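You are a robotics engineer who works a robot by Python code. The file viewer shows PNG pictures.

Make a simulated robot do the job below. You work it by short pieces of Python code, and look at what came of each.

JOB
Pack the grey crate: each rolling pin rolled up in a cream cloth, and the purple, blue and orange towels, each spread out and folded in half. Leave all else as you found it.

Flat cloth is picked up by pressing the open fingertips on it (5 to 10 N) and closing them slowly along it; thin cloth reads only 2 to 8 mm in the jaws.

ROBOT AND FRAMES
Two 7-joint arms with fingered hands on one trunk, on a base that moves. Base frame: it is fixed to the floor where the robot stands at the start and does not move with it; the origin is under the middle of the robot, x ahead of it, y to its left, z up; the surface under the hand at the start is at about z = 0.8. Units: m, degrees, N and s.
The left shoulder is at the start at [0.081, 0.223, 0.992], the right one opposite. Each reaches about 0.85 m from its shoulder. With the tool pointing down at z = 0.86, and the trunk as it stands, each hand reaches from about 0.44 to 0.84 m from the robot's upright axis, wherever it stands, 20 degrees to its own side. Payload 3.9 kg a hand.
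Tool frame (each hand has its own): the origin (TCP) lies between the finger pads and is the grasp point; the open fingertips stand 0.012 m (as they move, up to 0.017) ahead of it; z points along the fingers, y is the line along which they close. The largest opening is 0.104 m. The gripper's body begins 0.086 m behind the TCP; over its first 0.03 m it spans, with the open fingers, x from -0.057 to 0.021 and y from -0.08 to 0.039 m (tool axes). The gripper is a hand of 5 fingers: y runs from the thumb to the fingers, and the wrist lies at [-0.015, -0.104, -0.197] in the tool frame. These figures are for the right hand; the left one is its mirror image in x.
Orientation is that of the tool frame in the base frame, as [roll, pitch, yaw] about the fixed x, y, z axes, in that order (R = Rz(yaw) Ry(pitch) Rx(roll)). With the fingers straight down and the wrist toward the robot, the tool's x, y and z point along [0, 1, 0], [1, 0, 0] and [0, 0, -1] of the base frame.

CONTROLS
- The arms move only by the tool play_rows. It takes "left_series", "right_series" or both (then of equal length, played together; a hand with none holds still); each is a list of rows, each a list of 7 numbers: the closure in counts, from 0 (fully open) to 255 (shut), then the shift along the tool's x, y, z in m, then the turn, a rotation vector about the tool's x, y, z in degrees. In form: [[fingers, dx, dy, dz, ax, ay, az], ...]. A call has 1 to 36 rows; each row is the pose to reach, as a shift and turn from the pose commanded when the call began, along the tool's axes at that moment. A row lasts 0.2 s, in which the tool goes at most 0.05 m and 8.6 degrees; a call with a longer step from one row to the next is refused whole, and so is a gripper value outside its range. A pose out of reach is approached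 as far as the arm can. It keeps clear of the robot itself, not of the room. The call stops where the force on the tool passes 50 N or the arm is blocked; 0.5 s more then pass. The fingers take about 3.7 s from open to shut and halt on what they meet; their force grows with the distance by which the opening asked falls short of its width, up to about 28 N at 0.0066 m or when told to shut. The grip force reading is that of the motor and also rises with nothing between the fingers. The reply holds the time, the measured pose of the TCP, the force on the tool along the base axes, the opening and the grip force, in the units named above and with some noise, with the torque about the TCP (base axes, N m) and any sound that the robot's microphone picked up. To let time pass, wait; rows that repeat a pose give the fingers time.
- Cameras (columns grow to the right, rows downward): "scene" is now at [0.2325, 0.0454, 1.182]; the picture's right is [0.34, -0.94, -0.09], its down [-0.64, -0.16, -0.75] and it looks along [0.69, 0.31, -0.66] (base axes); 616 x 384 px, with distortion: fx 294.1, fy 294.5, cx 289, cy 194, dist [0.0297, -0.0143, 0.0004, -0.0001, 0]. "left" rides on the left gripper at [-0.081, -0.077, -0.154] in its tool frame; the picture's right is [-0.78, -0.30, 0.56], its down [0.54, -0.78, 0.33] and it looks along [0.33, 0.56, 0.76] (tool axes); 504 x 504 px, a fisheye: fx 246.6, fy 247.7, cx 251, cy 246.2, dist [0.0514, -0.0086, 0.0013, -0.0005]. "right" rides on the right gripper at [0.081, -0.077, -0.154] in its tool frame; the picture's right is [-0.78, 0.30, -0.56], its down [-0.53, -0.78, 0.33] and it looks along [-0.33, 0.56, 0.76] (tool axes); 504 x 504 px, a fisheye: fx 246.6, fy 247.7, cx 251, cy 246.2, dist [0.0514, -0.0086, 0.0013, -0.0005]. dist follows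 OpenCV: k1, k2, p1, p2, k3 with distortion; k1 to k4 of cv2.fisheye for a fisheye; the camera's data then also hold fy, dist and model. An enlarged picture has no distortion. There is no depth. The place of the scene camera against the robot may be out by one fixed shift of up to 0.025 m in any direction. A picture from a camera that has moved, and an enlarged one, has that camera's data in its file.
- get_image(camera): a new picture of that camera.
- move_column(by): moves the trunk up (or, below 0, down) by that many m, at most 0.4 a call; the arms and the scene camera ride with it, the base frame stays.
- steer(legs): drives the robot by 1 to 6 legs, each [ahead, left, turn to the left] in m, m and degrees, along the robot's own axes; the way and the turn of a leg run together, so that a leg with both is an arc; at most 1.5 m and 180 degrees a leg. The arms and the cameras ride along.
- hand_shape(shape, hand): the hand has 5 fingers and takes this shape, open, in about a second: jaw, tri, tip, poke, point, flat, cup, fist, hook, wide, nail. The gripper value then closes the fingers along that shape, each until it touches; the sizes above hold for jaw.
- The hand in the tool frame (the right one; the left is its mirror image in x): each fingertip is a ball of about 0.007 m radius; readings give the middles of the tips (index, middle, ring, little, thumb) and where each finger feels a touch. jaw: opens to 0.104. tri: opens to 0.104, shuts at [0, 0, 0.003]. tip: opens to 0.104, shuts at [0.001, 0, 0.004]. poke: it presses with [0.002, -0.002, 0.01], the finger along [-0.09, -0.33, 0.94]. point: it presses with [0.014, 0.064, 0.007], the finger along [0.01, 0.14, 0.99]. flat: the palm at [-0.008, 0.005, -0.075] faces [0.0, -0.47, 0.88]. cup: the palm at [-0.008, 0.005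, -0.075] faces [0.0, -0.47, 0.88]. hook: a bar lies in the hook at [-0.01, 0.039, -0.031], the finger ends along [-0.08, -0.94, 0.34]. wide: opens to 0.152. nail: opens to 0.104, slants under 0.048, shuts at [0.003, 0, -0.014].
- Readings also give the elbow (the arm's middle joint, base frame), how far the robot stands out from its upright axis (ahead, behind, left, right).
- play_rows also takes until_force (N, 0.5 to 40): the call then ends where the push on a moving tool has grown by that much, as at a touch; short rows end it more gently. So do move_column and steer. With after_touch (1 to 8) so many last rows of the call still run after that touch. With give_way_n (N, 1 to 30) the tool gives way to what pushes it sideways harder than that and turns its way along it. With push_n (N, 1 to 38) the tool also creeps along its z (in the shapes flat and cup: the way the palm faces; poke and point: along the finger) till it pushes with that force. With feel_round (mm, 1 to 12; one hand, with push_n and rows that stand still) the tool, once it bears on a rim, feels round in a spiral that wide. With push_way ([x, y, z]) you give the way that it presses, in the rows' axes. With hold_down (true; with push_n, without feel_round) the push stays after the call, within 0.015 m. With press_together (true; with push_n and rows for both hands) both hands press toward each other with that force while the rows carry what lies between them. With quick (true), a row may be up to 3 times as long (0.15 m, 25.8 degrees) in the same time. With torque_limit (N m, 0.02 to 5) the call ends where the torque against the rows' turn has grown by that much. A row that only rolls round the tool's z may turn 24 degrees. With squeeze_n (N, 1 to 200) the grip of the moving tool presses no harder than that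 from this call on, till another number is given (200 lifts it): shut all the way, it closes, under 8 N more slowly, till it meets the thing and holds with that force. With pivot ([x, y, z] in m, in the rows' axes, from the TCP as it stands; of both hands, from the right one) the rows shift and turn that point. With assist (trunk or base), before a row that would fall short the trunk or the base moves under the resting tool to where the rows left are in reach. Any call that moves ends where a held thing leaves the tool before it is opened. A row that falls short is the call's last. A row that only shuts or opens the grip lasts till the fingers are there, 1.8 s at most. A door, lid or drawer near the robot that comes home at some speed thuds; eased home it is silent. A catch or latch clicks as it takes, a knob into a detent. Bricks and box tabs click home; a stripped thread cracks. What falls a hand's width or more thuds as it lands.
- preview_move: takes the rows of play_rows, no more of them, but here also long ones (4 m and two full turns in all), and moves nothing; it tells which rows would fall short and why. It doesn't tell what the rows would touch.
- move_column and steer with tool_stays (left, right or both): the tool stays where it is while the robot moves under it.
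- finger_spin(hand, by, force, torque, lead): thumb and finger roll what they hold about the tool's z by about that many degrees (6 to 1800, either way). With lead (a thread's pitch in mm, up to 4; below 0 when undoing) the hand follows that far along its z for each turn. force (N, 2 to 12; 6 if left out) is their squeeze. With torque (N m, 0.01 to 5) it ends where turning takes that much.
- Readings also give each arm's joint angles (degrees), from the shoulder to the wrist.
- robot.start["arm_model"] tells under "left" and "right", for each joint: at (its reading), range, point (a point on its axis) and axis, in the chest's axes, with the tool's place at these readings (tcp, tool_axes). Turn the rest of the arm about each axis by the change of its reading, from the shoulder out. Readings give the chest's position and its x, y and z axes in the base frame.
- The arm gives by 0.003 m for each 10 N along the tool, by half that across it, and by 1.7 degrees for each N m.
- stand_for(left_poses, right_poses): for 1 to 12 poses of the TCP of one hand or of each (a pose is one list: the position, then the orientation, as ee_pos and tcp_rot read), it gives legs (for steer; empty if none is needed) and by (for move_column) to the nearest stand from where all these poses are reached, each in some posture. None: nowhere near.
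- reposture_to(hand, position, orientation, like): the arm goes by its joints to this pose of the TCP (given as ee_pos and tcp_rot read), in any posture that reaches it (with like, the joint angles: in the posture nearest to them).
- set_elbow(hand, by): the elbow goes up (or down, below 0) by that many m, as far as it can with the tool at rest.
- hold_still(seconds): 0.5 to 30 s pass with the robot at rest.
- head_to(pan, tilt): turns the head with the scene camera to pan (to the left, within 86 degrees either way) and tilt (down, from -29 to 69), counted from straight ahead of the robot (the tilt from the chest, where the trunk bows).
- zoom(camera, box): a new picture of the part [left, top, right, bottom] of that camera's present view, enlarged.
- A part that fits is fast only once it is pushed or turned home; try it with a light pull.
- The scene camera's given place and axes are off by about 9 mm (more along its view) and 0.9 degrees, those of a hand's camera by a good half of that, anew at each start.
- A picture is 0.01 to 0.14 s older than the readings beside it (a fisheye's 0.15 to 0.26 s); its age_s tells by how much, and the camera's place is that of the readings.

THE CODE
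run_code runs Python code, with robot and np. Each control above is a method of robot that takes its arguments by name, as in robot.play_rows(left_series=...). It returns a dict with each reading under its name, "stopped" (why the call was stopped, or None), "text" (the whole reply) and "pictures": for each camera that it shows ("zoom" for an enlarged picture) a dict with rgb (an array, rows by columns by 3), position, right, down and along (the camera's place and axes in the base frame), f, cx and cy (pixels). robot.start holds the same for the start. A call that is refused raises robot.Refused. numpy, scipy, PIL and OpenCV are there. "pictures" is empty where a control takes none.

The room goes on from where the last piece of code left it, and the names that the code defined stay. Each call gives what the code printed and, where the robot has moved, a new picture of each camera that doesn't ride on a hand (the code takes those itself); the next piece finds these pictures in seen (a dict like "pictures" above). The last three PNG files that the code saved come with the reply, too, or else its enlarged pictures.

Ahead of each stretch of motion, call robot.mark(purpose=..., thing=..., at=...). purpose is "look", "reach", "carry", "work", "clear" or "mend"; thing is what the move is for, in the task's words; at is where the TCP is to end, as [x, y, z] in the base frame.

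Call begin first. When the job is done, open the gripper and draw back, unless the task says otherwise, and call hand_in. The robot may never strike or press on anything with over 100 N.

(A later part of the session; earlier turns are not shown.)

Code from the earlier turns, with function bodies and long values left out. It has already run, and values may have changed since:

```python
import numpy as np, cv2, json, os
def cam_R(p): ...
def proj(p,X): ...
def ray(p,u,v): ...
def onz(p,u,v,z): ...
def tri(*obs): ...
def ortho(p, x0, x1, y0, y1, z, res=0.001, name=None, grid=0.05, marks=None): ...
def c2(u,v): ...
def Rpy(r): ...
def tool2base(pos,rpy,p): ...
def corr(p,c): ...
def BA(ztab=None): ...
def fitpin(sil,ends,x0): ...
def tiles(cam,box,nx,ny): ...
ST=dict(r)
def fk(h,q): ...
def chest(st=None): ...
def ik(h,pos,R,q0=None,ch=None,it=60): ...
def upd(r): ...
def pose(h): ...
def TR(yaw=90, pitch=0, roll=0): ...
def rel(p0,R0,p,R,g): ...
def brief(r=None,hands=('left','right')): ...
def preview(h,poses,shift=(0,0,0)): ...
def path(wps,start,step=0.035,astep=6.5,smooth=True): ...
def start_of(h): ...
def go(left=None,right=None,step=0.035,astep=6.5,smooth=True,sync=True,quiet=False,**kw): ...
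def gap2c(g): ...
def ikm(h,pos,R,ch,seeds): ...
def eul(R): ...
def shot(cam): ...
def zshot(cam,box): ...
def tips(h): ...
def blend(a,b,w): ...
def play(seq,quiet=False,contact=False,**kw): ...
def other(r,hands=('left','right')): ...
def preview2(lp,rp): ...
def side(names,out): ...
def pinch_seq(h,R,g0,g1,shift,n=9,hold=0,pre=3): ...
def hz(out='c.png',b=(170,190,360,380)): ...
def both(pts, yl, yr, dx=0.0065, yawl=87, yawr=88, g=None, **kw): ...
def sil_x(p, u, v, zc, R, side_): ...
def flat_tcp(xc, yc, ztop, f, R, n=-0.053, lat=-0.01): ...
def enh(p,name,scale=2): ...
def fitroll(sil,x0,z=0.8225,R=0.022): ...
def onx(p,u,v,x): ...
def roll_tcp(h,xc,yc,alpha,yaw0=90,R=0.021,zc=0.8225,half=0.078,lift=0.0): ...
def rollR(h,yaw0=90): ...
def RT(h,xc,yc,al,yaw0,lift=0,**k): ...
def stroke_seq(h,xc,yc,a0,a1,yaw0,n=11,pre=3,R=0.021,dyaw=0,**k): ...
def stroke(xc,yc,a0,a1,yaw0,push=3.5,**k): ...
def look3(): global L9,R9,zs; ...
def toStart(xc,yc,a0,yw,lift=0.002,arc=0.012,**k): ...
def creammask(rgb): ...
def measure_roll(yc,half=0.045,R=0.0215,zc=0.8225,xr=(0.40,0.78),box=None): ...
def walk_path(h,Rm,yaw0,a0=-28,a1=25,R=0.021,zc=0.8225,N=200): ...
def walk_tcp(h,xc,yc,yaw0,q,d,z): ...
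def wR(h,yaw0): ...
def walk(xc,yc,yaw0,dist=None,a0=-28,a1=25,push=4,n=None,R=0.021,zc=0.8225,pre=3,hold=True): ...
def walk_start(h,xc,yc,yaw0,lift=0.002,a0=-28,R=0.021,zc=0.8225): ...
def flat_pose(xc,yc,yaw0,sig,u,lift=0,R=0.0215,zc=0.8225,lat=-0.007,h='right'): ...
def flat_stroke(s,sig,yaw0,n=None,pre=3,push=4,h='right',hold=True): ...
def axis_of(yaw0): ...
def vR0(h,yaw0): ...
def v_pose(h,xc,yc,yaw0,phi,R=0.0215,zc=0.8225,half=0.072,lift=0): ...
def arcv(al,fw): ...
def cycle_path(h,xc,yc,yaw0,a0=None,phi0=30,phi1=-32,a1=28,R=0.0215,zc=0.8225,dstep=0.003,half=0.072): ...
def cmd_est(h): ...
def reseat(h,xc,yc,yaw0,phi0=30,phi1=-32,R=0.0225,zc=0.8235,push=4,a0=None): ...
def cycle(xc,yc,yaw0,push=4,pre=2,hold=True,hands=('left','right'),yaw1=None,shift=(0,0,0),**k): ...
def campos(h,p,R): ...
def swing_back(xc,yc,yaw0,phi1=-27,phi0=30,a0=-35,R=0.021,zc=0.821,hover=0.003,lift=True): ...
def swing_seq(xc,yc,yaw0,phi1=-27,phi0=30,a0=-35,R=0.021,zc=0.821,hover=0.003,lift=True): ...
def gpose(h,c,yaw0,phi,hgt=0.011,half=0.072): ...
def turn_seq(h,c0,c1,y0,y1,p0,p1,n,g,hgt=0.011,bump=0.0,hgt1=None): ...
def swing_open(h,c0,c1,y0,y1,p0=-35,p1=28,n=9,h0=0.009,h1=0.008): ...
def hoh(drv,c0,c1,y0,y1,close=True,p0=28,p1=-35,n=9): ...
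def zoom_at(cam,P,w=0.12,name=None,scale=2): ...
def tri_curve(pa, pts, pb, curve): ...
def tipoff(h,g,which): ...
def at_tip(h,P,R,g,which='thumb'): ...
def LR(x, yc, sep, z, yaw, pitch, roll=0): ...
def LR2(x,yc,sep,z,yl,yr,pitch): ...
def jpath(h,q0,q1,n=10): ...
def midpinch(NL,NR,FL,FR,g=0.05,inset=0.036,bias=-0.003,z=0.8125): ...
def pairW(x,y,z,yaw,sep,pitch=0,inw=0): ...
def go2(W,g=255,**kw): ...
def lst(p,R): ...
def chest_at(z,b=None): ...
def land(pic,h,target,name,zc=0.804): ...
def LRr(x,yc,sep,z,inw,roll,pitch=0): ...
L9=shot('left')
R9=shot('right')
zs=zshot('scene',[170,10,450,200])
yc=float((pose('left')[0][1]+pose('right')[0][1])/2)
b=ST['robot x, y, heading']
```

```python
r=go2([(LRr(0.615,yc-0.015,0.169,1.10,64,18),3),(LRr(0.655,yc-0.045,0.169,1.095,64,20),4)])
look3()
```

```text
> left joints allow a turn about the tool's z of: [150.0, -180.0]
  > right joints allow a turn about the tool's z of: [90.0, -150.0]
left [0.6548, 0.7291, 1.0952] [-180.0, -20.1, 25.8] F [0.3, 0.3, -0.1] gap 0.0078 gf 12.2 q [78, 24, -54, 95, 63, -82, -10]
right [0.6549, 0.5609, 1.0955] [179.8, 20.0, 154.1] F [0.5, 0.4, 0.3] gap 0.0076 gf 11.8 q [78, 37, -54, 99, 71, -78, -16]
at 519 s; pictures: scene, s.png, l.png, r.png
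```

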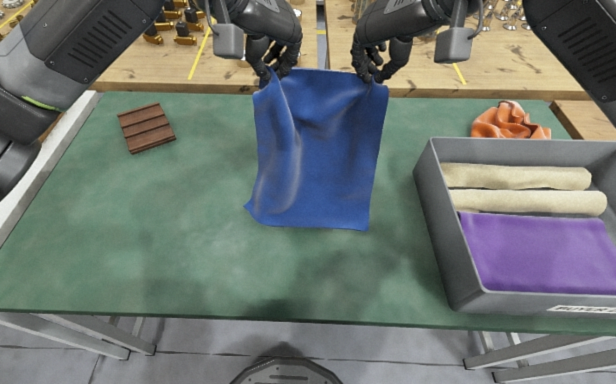

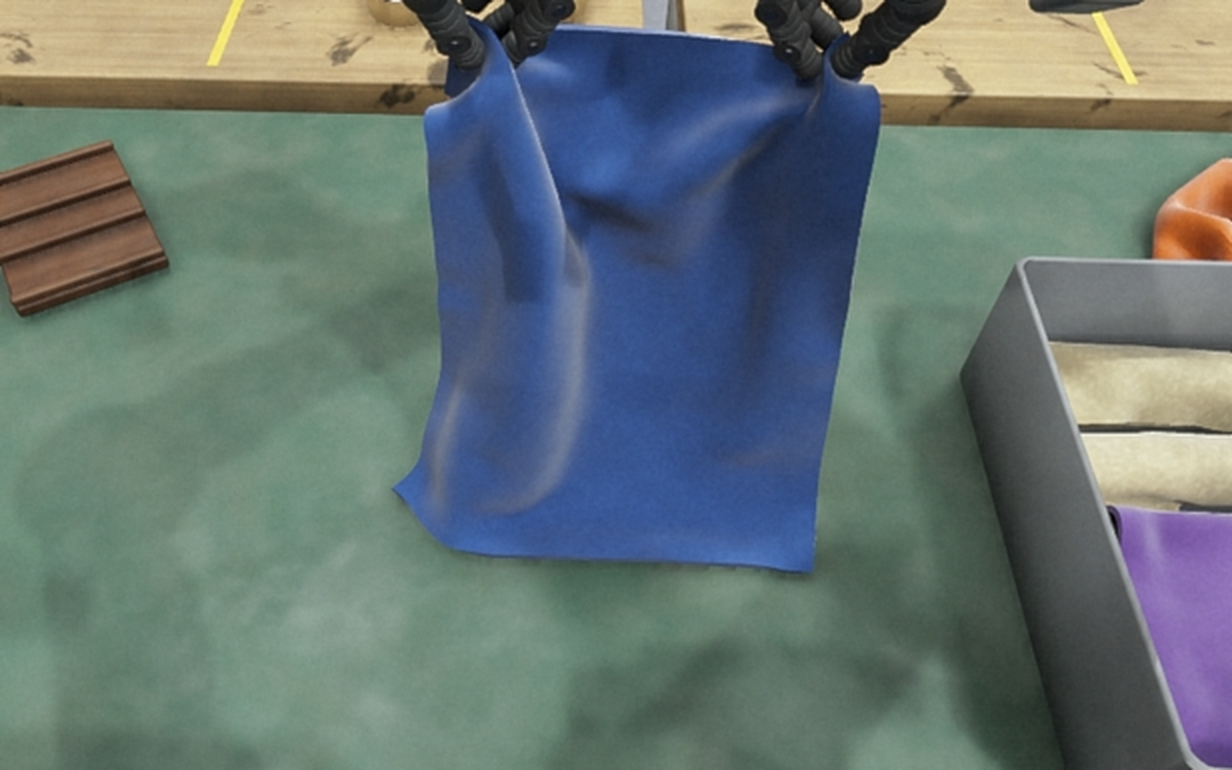

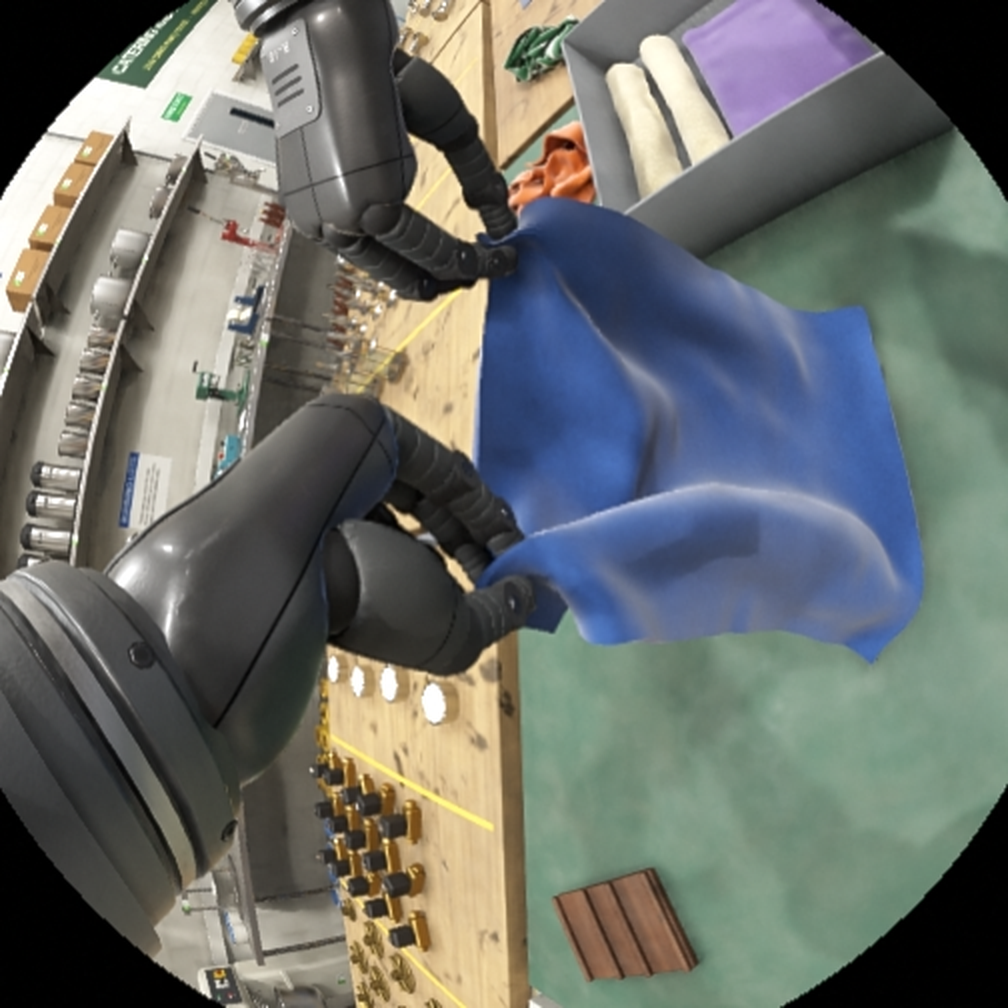

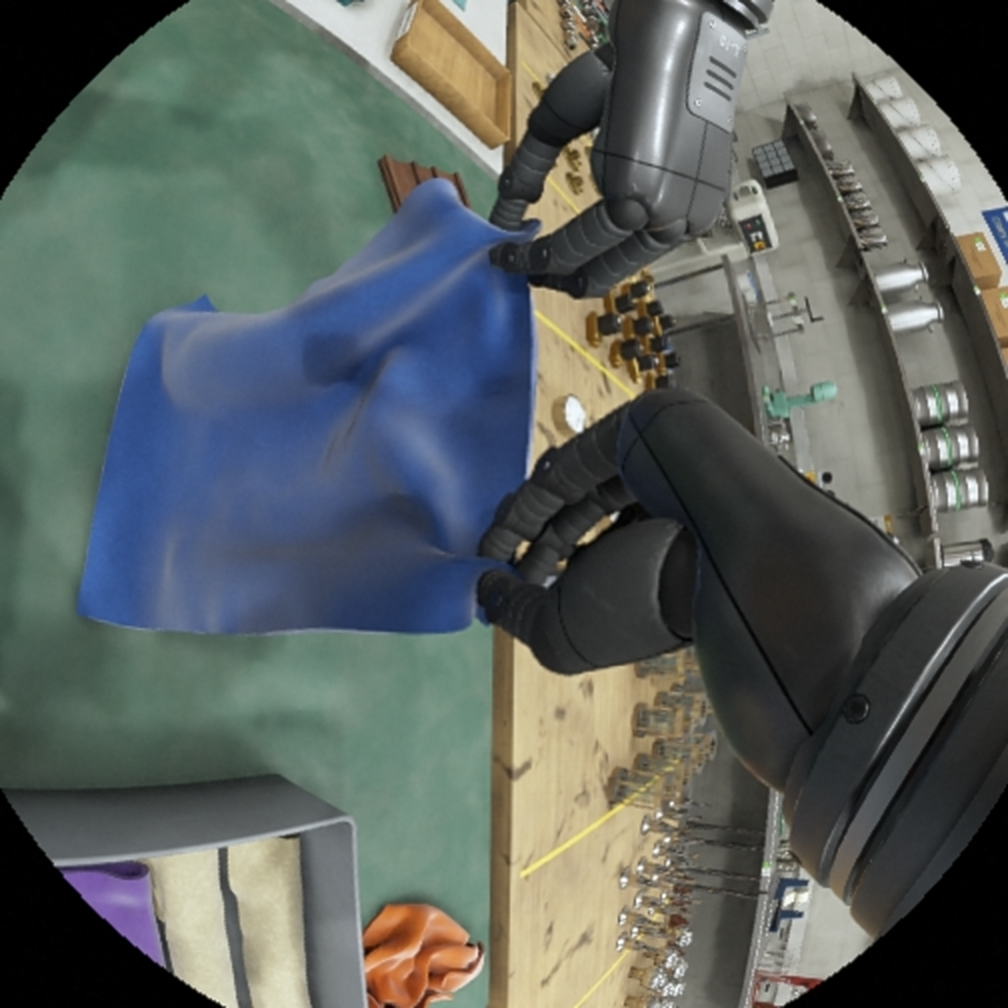

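```python
r=go2([(LRr(0.69,yc-0.05,0.169,1.085,65,22),3),(LRr(0.765,yc-0.04,0.169,1.0,66,24),5)])
look3()
print(onz(zs,*c2(812,520),0.804))
```

```text
> left joints allow a turn about the tool's z of: [50.0, -150.0]
  > right joints allow a turn about the tool's z of: [170.0, -60.0]
left [0.7647, 0.735, 1.0001] [179.9, -23.9, 23.9] F [0.2, 0.1, -0.1] gap 0.0078 gf 11.9 q [73, 17, -57, 69, 59, -64, -32]
right [0.7647, 0.5654, 0.9998] [179.9, 24.0, 155.9] F [0.6, 0.1, 0.6] gap 0.0076 gf 12.5 q [73, 27, -59, 73, 66, -62, -35]
[0.58148714 0.51879037 0.804     ]
at 521 s; pictures: scene, s.png, l.png, r.png
```

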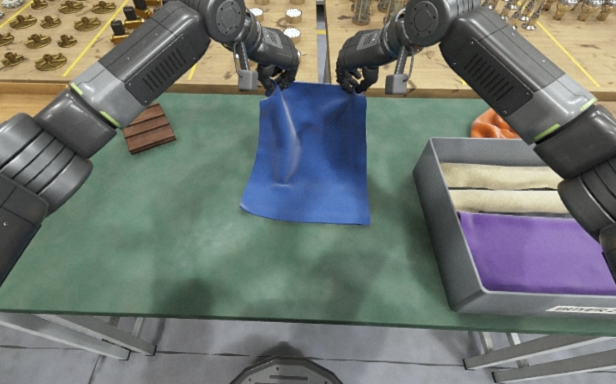

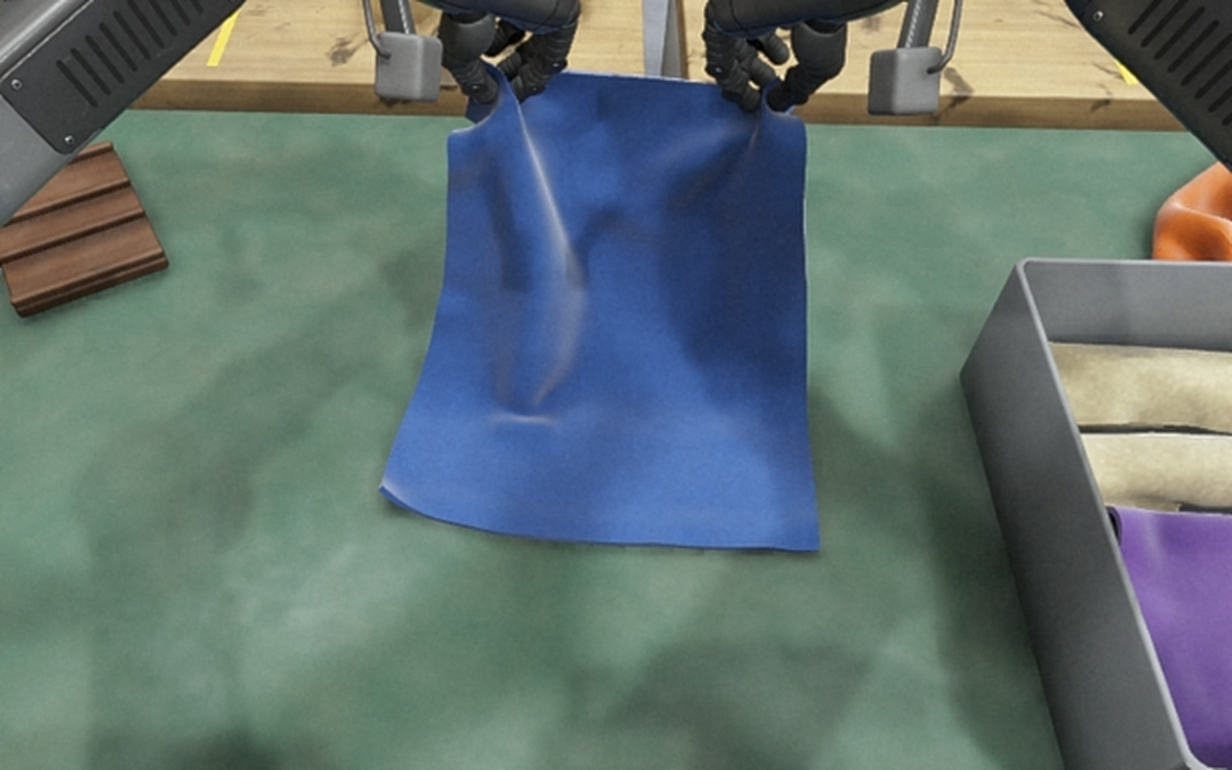

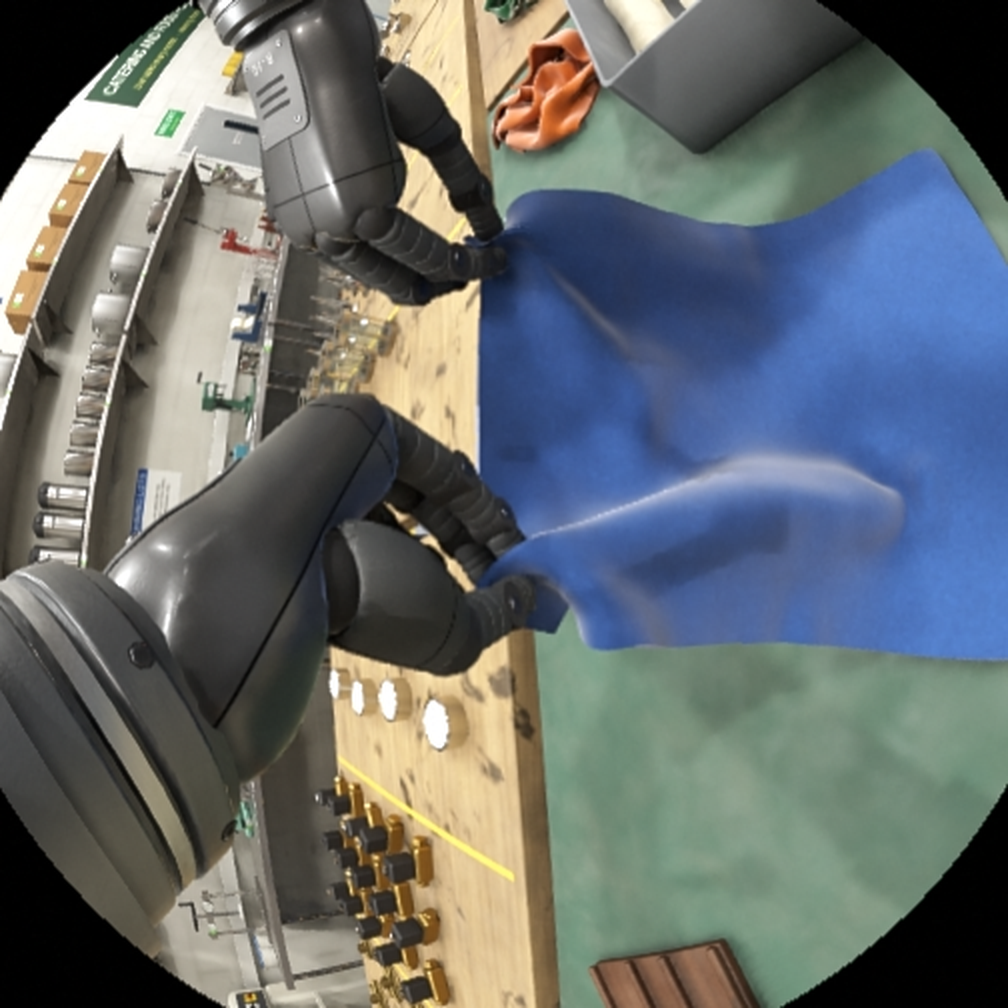

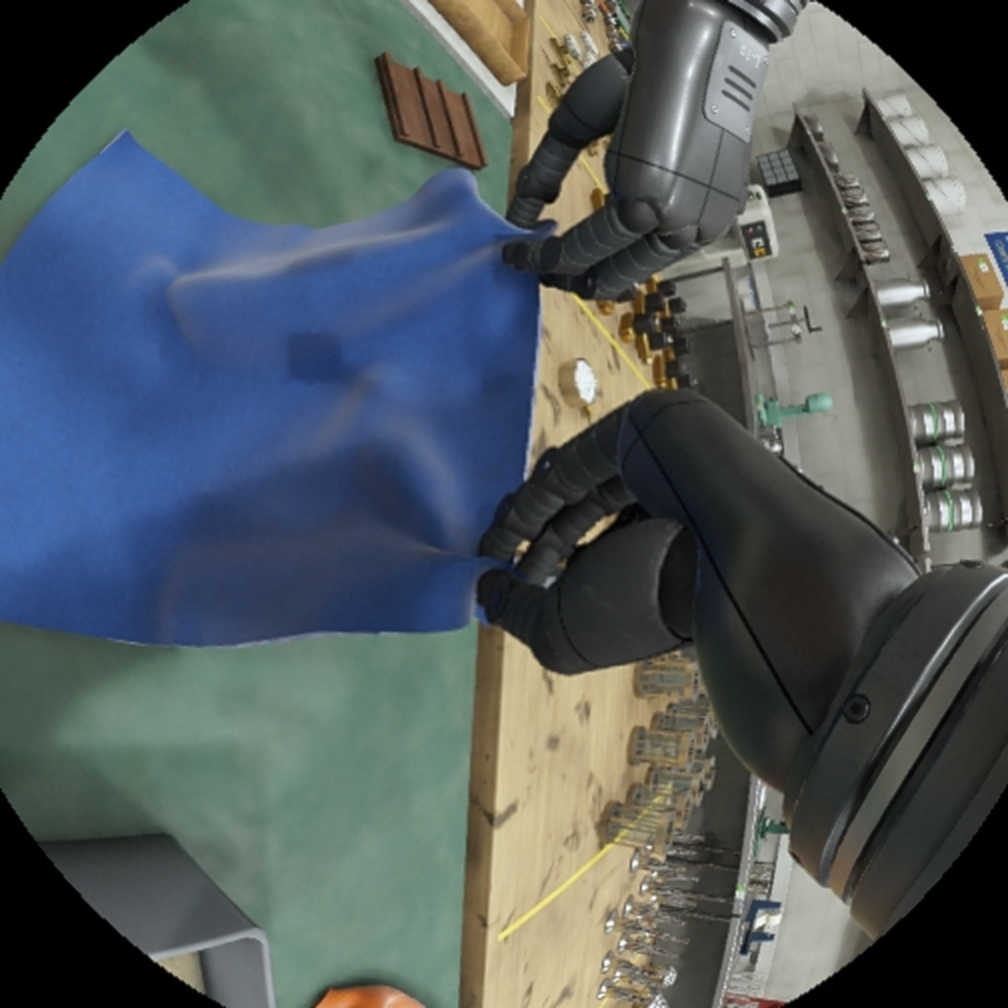

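```python
r=other(robot.steer(legs=[[0.07,-0.03,0]],tool_stays='both'));brief(r);print(ST['robot x, y, heading'])
y2=yc-0.04
W=[(LRr(0.83,y2,0.169,0.92,68,26),4),(LRr(0.875,y2,0.169,0.86,70,27),3),(LRr(0.895,y2,0.169,0.826,70,27),3)]
t=preview2([w[0][0] for w in W],[w[0][1] for w in W]).split('left fingertips')[0];print(t)
if 'every row' in t:
    r=go2(W)
    ZB=[170,70,450,280]
    look3()
```

```text
left [0.7653, 0.7363, 0.9997] [179.9, -23.9, 24.0] F [0.5, 0.0, -0.2] gap 0.0078 gf 12.1 q [68, 29, -58, 91, 58, -68, -21]
right [0.7646, 0.5665, 0.9996] [179.9, 23.9, 155.9] F [0.9, 0.5, 0.5] gap 0.0076 gf 12.3 q [70, 32, -60, 93, 60, -66, -20]
[0.1804, 0.6544, 0.5]
every row is in reach

  > left joints allow a turn about the tool's z of: [0.0, -110.0]
  > right joints allow a turn about the tool's z of: [110.0, 0.0]
left [0.8949, 0.7349, 0.826] [-179.8, -27.1, 20.1] F [0.3, 0.4, 0.1] gap 0.0078 gf 11.8 q [66, 4, -55, 28, 71, -41, -72]
right [0.8956, 0.5657, 0.8263] [180.0, 27.2, 160.0] F [0.6, 0.4, 0.8] gap 0.0076 gf 12.2 q [66, 7, -58, 31, 74, -41, -70]
at 528 s; pictures: scene, s.png, l.png, r.png
```

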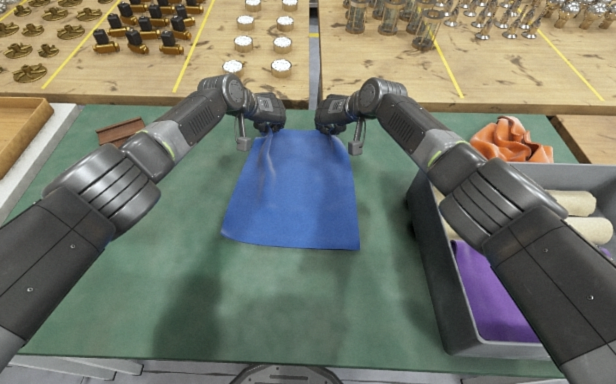

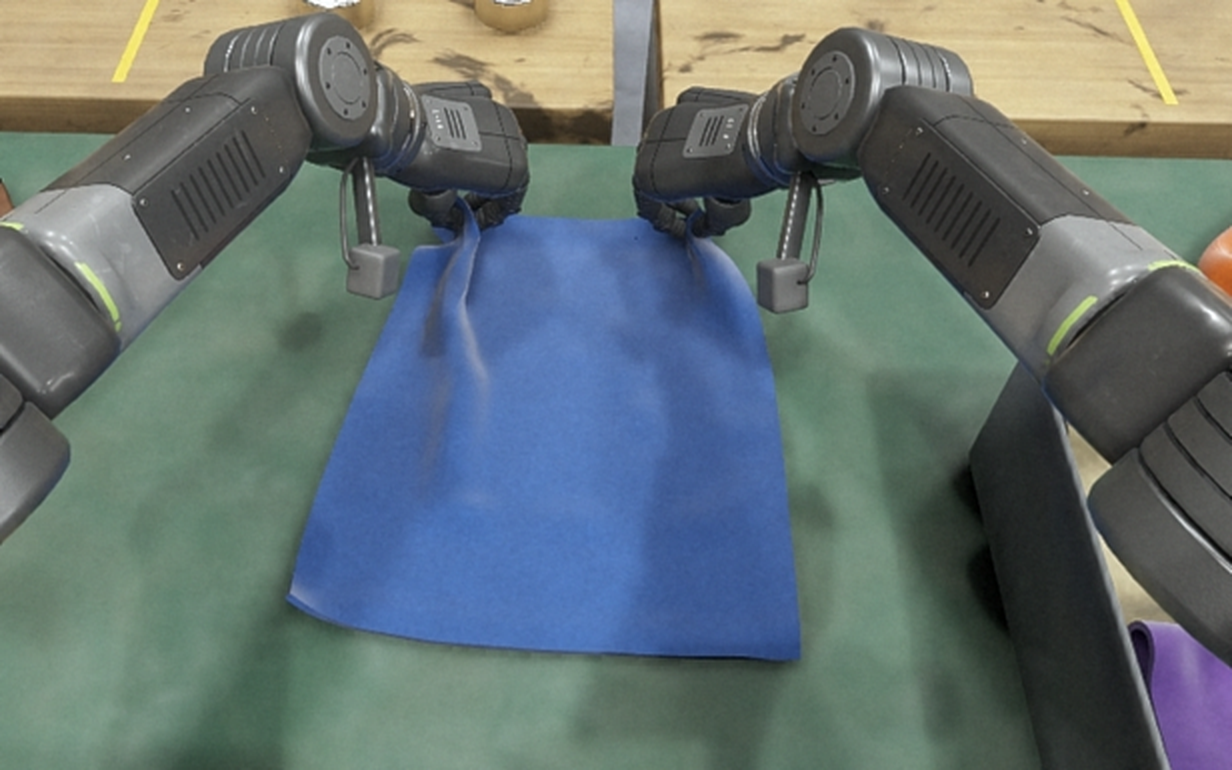

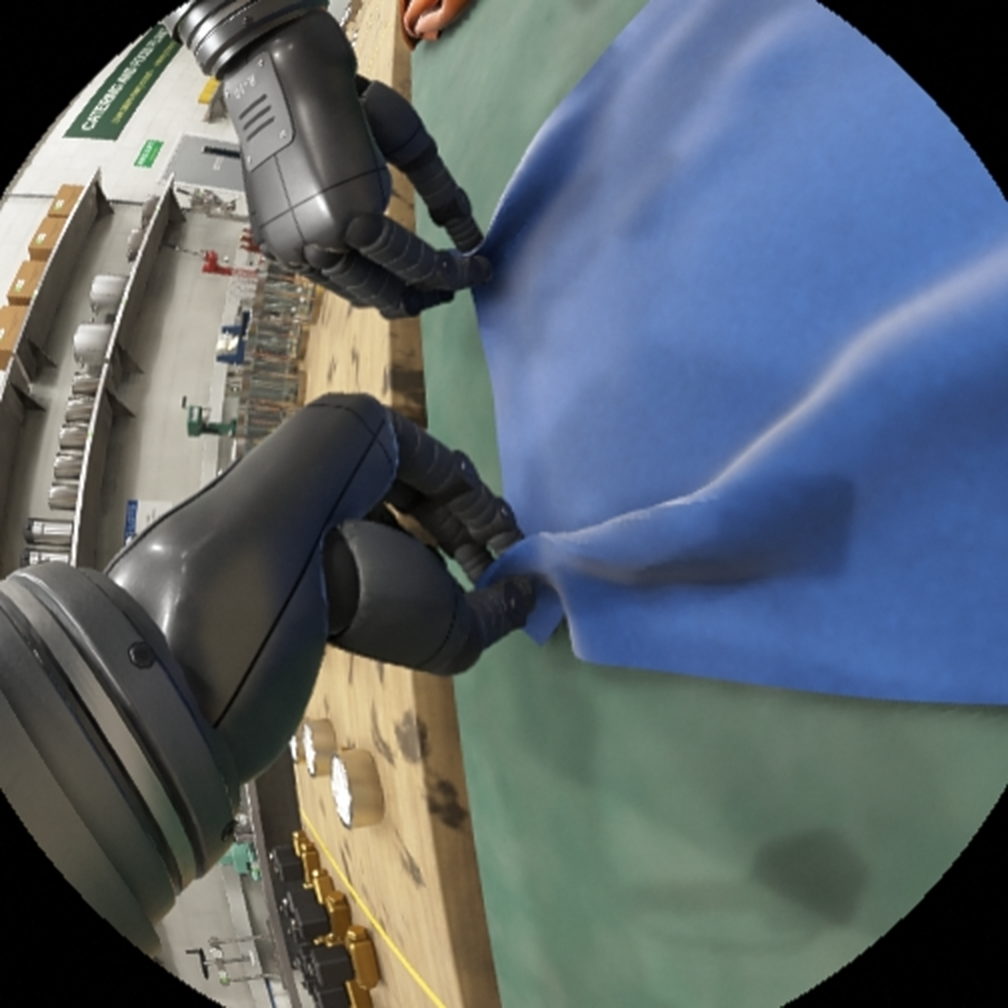

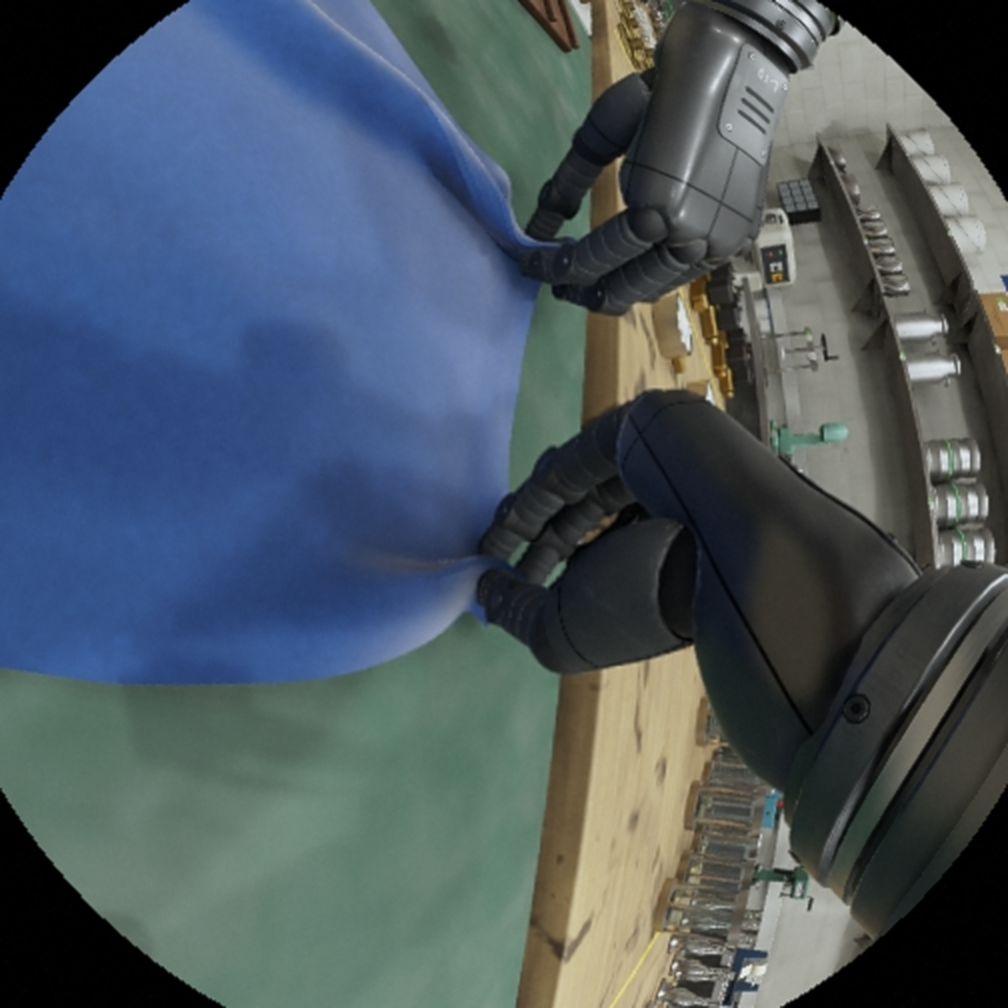

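```python
(pl,RL),(pr,RR)=LRr(0.897,y2,0.171,0.8145,72,24,2)
cw=gap2c(0.044)
pl2=pl-RL[:,1]*[1,1,0]*0.02;pr2=pr-RR[:,1]*[1,1,0]*0.02
r=go(left=[(pl,RL,255,3),(pl2,RL,cw,7)],right=[(pr,RR,255,3),(pr2,RR,cw,7)],contact=True)
print(tips('left').round(4)[[0,1,4]],tips('right').round(4)[[0,1,4]])
robot.mark(purpose='clear',thing='blue towel',at=[0.84,y2,0.89])
wl,wr=LRr(0.85,y2,0.25,0.89,55,16,2)
r=go(left=[(pl2+[0,0.002,0.022],RL,cw,2),(*wl,cw,4)],right=[(pr2+[0,-0.002,0.022],RR,cw,2),(*wr,cw,4)])
look3()
```

```text
> left hand out of reach, approached as far as the arm can: row 3 (row 3: the arm is stretched; short by 0.003 m and 1.0 degrees)
  > left joints allow a turn about the tool's z of: [0.0, 0.0]
  > right joints allow a turn about the tool's z of: [0.0, 0.0]
left [0.8971, 0.7348, 0.818] [178.5, -25.0, 19.3] F [0.1, 0.4, 2.0] gap 0.0078 gf 11.8 q [71, -3, -48, 9, 81, -42, -90]
right [0.8971, 0.5653, 0.8164] [177.6, 23.9, 161.0] F [0.9, 0.0, 2.7] gap 0.0076 gf 11.9 q [70, -1, -49, 9, 85, -43, -93]
   off left [ 0.0063 -0.0202  0.0035]
   off right [0.0063 0.0193 0.0019]
[[0.8959 0.7235 0.8123]
 [0.912  0.7291 0.8196]
 [0.8951 0.7418 0.816 ]] [[0.8967 0.5781 0.811 ]
 [0.9104 0.5702 0.8182]
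 [0.8948 0.5623 0.8149]]
  > left joints allow a turn about the tool's z of: [30.0, -130.0]
  > right joints allow a turn about the tool's z of: [130.0, -40.0]
left [0.8485, 0.7761, 0.8886] [177.9, -15.9, 35.4] F [0.4, 0.4, 0.1] gap 0.0426 gf 0.1 q [65, 21, -59, 60, 63, -53, -32]
right [0.8489, 0.5252, 0.8881] [178.1, 16.1, 144.3] F [0.6, 0.3, 0.5] gap 0.0437 gf 0.0 q [66, 24, -61, 61, 64, -52, -30]
   off left [-0.0015  0.0006 -0.0014]
   off right [-0.0011 -0.0003 -0.0019]
at 531 s; pictures: scene, s.png, l.png, r.png
```

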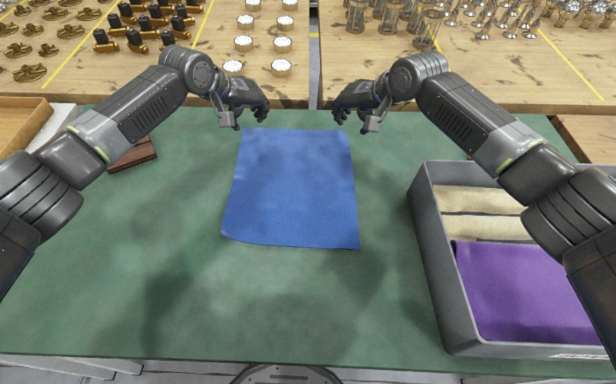

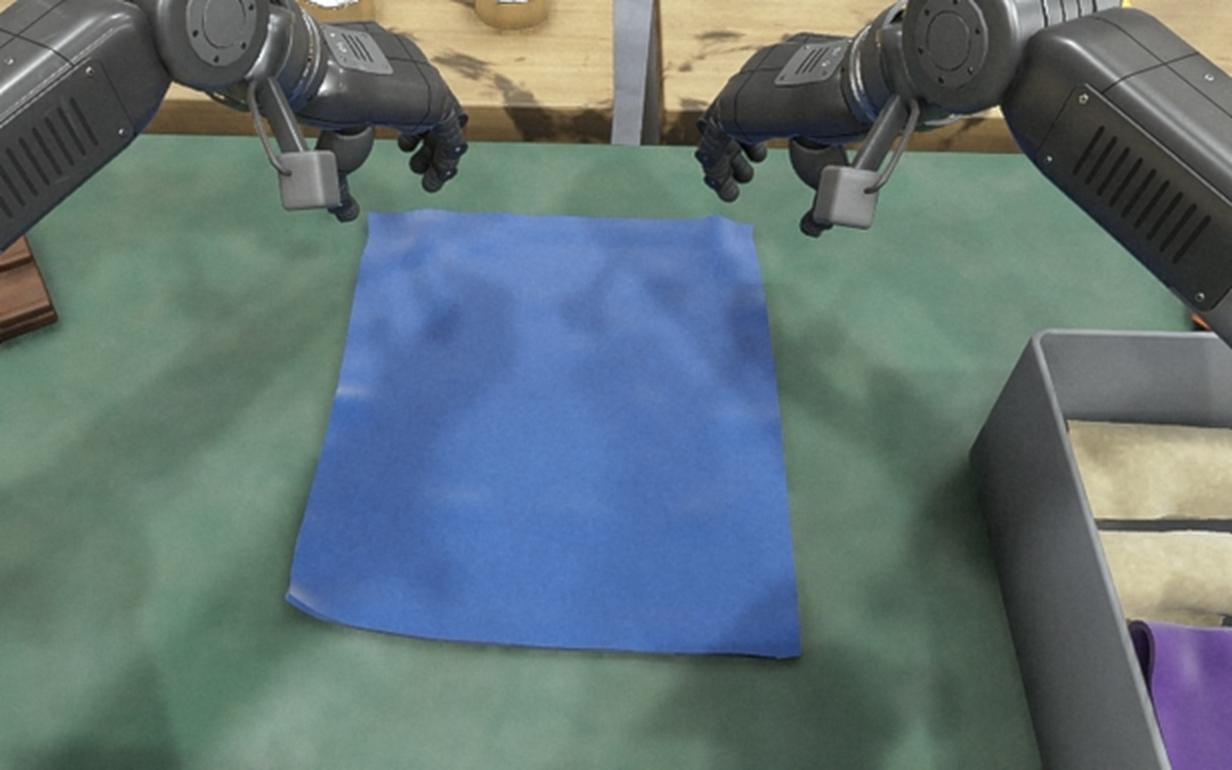

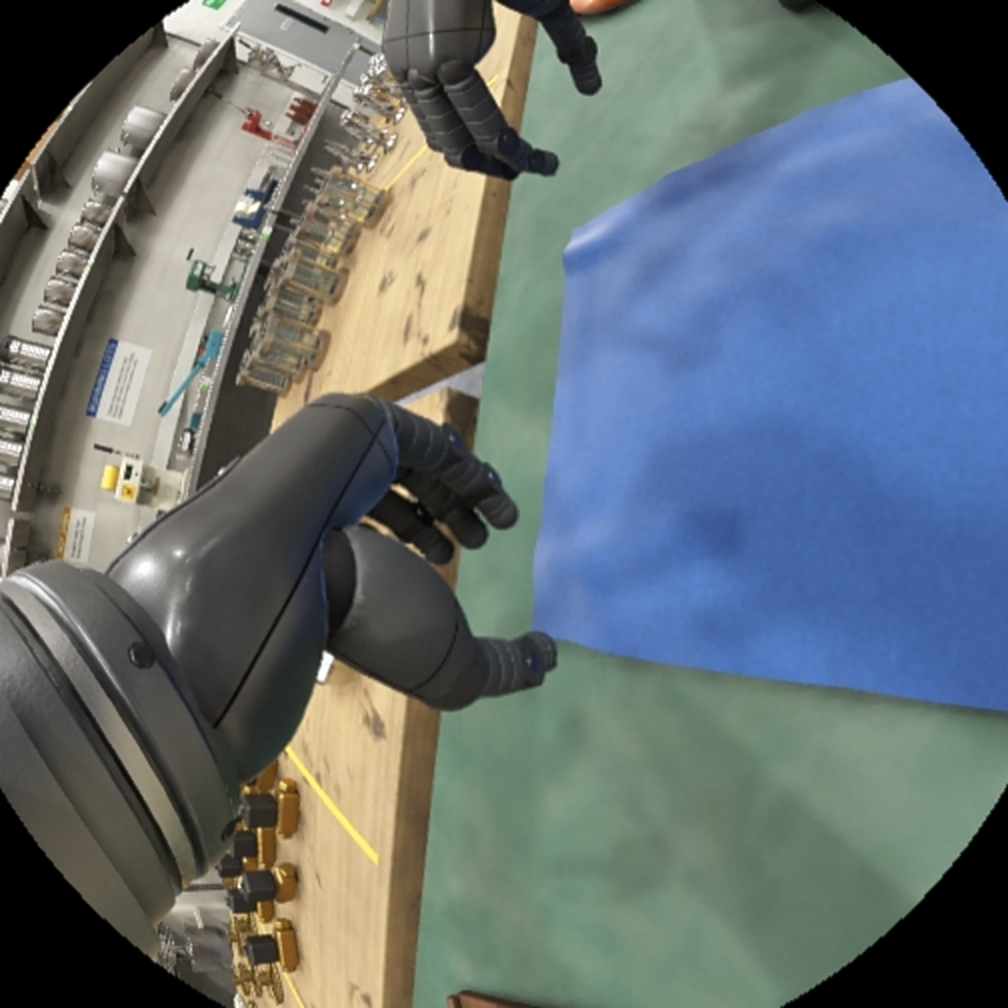

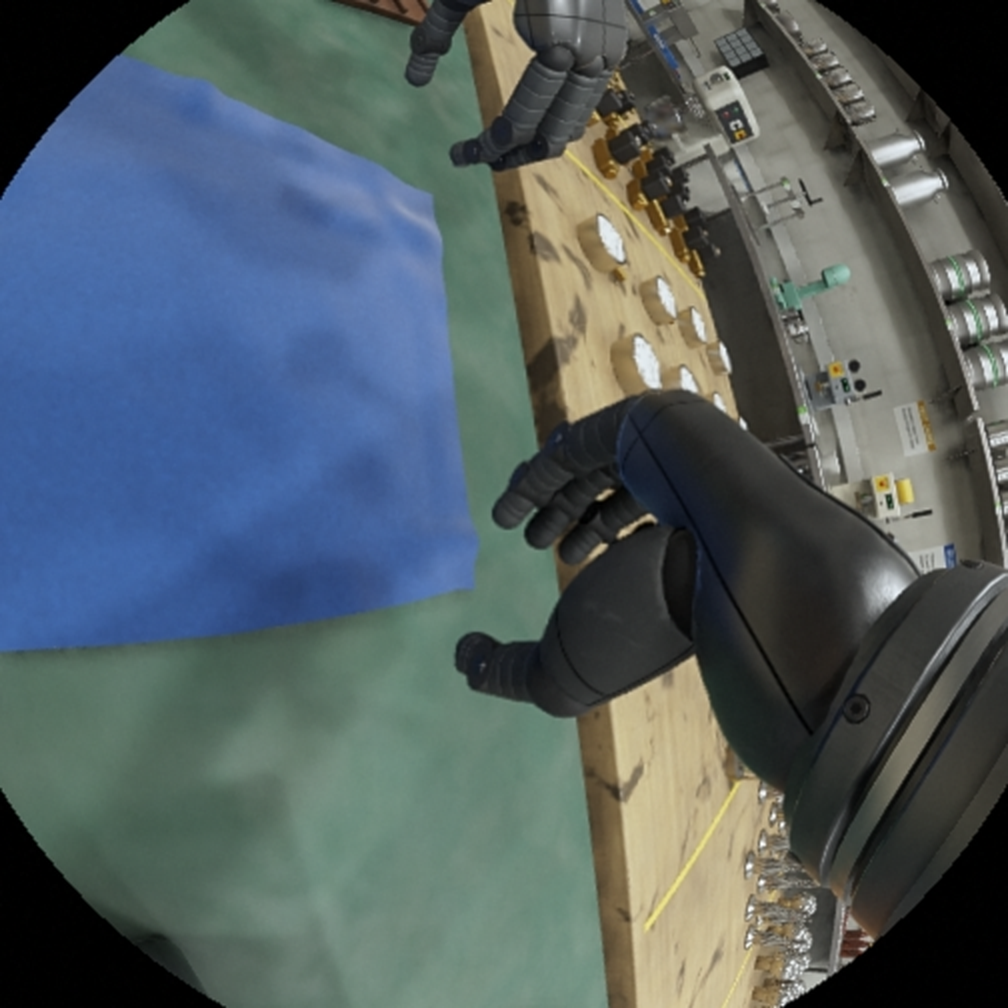

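```python
FL=onz(zs,*c2(369,212),0.804);FR=onz(zs,*c2(752,225),0.804);NR=onz(zs,*c2(800,657),0.804)
print(FL,onz(R9,*c2(432,195),0.804),FR,onz(R9,*c2(473,589),0.804),onz(L9,*c2(573,232),0.804),NR)
n1=onz(zs,*c2(430,639),0.804);n2=onz(zs,*c2(600,651),0.804);l1=onz(zs,*c2(300,535),0.804);l2=onz(zs,*c2(345,370),0.804);print(n1,n2,l1,l2,onz(zs,*c2(287,598),0.804),onz(zs,*c2(287,598),0.825))
ortho(zs,0.5,0.96,0.44,0.86,0.804,0.0005,'o.png')
e=zoom_at('scene',np.array([0.59,0.78,0.81]),0.06,'e.png')
```

```text
[0.92051657 0.80911233 0.804     ] [0.92348123 0.81274287 0.804     ] [0.91953063 0.52012985 0.804     ] [0.92184652 0.52006317 0.804     ] [0.92139495 0.51844162 0.804     ] [0.5673475  0.51631786 0.804     ]
[0.56848159 0.72436927 0.804     ] [0.56566603 0.62814464 0.804     ] [0.63339858 0.81021952 0.804     ] [0.76402178 0.80314993 0.804     ] [0.59055132 0.81011901 0.804     ] [0.5795241  0.80399536 0.825     ]
at 531 s; pictures: o.png, e.png
```

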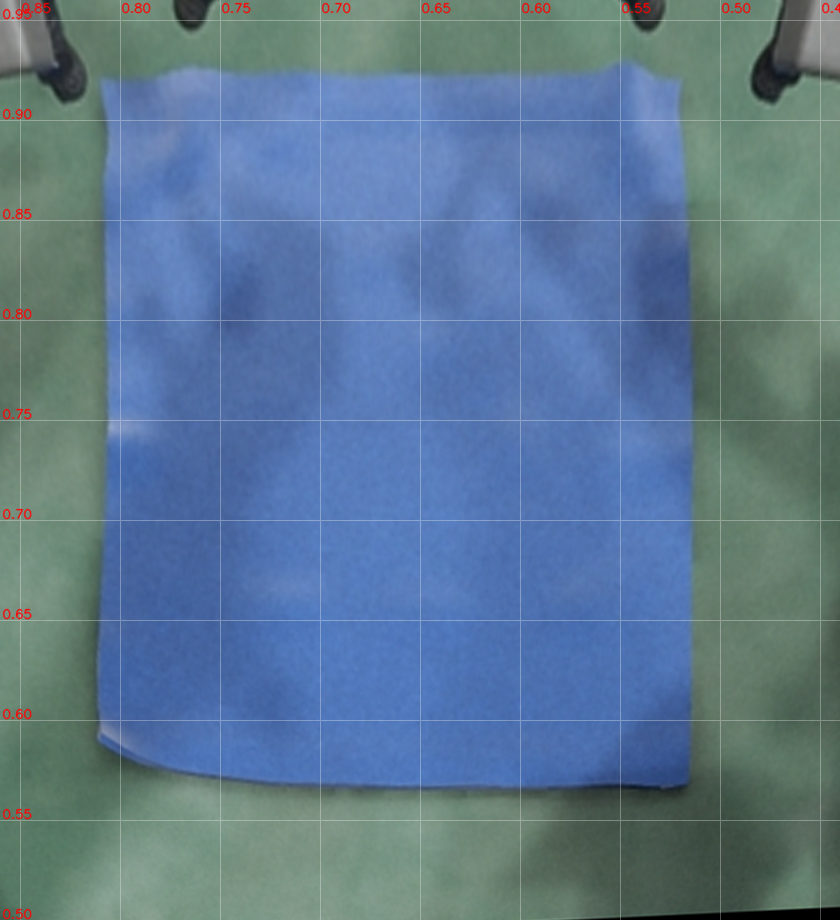

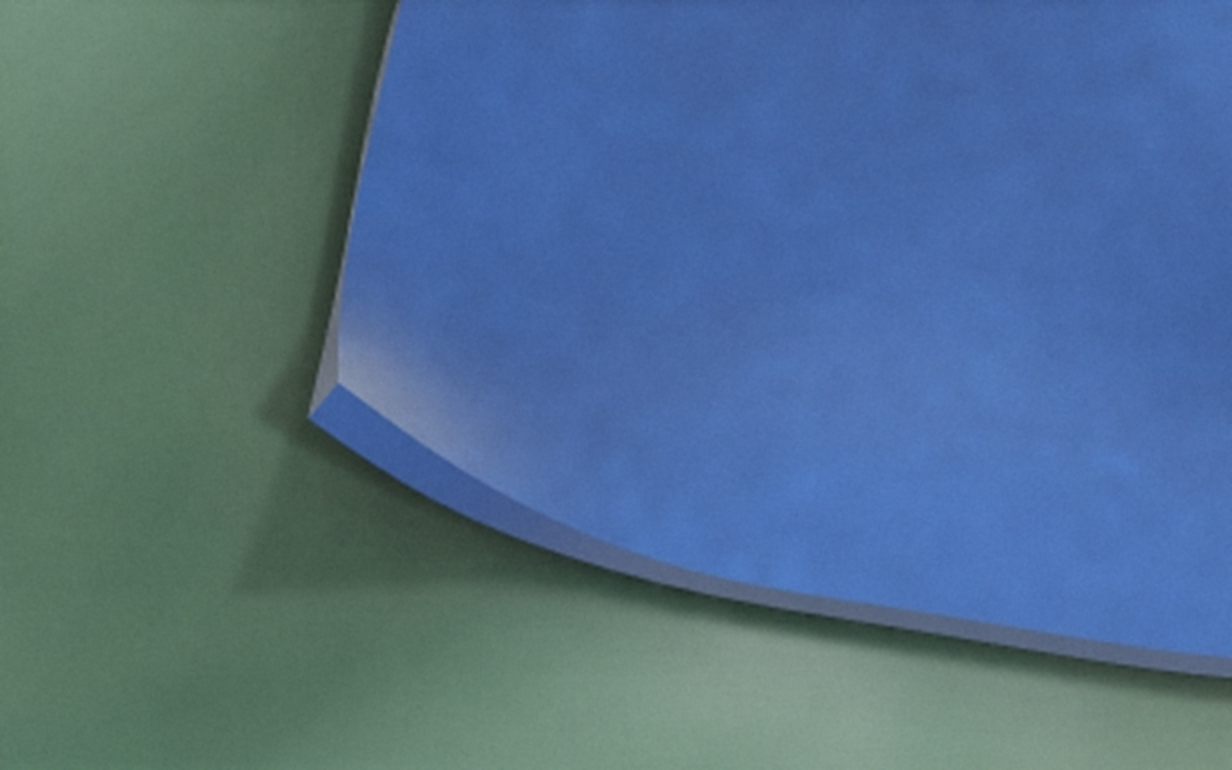

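```python
NL=np.array([0.568,0.808,0.804]);NR=np.array([0.565,0.515,0.804]);FL=np.array([0.923,0.810,0.804]);FR=np.array([0.922,0.517,0.804])
pL,pR,Rm,U,V=midpinch(NL,NR,FL,FR,bias=-0.012);yaw=90+np.degrees(np.arctan2(U[1],U[0]));print(pL,pR,yaw,np.linalg.norm(campos('left',pL,Rm)-campos('right',pR,Rm)))
RmL=TR(yaw,0.2);RmR=TR(yaw,0.7);c=gap2c(0.05)
robot.mark(purpose='reach',thing='blue towel',at=list(((pL+pR)/2).round(3)))
wl,wr=LRr(0.78,(pL[1]+pR[1])/2,0.235,0.875,24,6,1)
t=preview2([wl,(pL+[0,0,0.02],RmL),(pL,RmL)],[wr,(pR+[0,0,0.02],RmR),(pR,RmR)]).split('left fingertips')[0];print(t)
dz=np.array([0,0,-0.004])
r=go(left=[(*wl,c,5),(pL+[0,0,0.022],RmL,c,5),(pL+dz,RmL,c,4),(pL+dz,RmL,c,1)],right=[(*wr,c,5),(pR+[0,0,0.022],RmR,c,5),(pR+dz,RmR,c,4),(pR+dz,RmR,c,1)],contact=True)
print(tips('left').round(4)[[0,1,4]],tips('right').round(4)[[0,1,4]],ST['right_elbow'])
```

```text
[0.73325455 0.77308275 0.8159    ] [0.73174601 0.55208107 0.8159    ] 89.60890860294298 0.059006825859057525
every row is in reach

  > left joints allow a turn about the tool's z of: [120.0, -110.0]
  > right joints allow a turn about the tool's z of: [110.0, -120.0]
left [0.7327, 0.7733, 0.8146] [179.5, -0.1, 89.5] F [0.9, 0.5, 4.0] gap 0.049 gf 0.2 q [45, 25, -56, 89, 20, -72, 50]
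right [0.731, 0.552, 0.8144] [179.3, -0.2, 89.7] F [0.4, -0.3, 3.6] gap 0.0493 gf 0.0 q [47, 25, -59, 90, 20, -73, 55]
   off left [-0.0006  0.0002  0.0027]
   off right [-0.0007 -0.0001  0.0025]
[[0.764  0.7666 0.8111]
 [0.7647 0.7839 0.8112]
 [0.7    0.774  0.8114]] [[0.7627 0.5582 0.811 ]
 [0.7635 0.5404 0.8107]
 [0.6973 0.5519 0.8114]] [0.424, 0.31, 0.992]
at 534 s; pictures: scene
```

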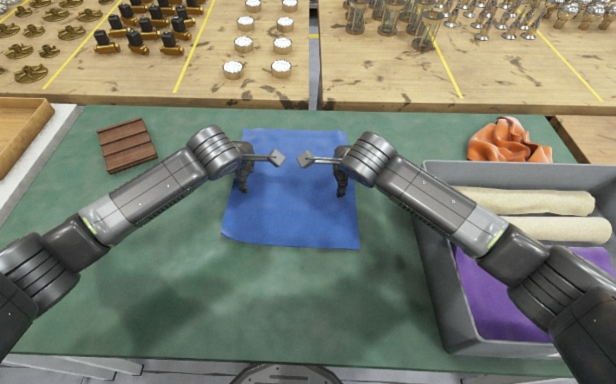

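```python
sL=pinch_seq('left',RmL,0.05,0.0,0.0,n=12,hold=2,pre=5);sR=pinch_seq('right',RmR,0.05,0.0,0.0,n=12,hold=2,pre=5)
r=play({'left':sL,'right':sR},push_n=7,squeeze_n=12)
print(tips('left').round(4)[[0,1,4]],tips('right').round(4)[[0,1,4]],ST['right_elbow'])
look3()
```

```text
> left_mean force: [1.14, 0.46, 6.52]
  > right_mean force: [1.06, -0.02, 6.54]
  > left joints allow a turn about the tool's z of: [120.0, -110.0]
  > right joints allow a turn about the tool's z of: [110.0, -120.0]
left [0.7342, 0.7726, 0.813] [179.1, 0.0, 89.5] F [1.7, 0.5, 7.2] gap 0.0162 gf 12.1 q [45, 25, -56, 89, 20, -72, 50]
right [0.7325, 0.5527, 0.813] [179.0, -0.3, 89.7] F [1.7, 0.7, 7.1] gap 0.0154 gf 12.7 q [47, 25, -59, 89, 20, -72, 55]
[[0.7485 0.7658 0.811 ]
 [0.7503 0.7839 0.8096]
 [0.7283 0.7716 0.8122]] [[0.7465 0.5591 0.8109]
 [0.7463 0.5416 0.8106]
 [0.727  0.5541 0.812 ]] [0.424, 0.31, 0.991]
at 539 s; pictures: scene, s.png, l.png, r.png
```

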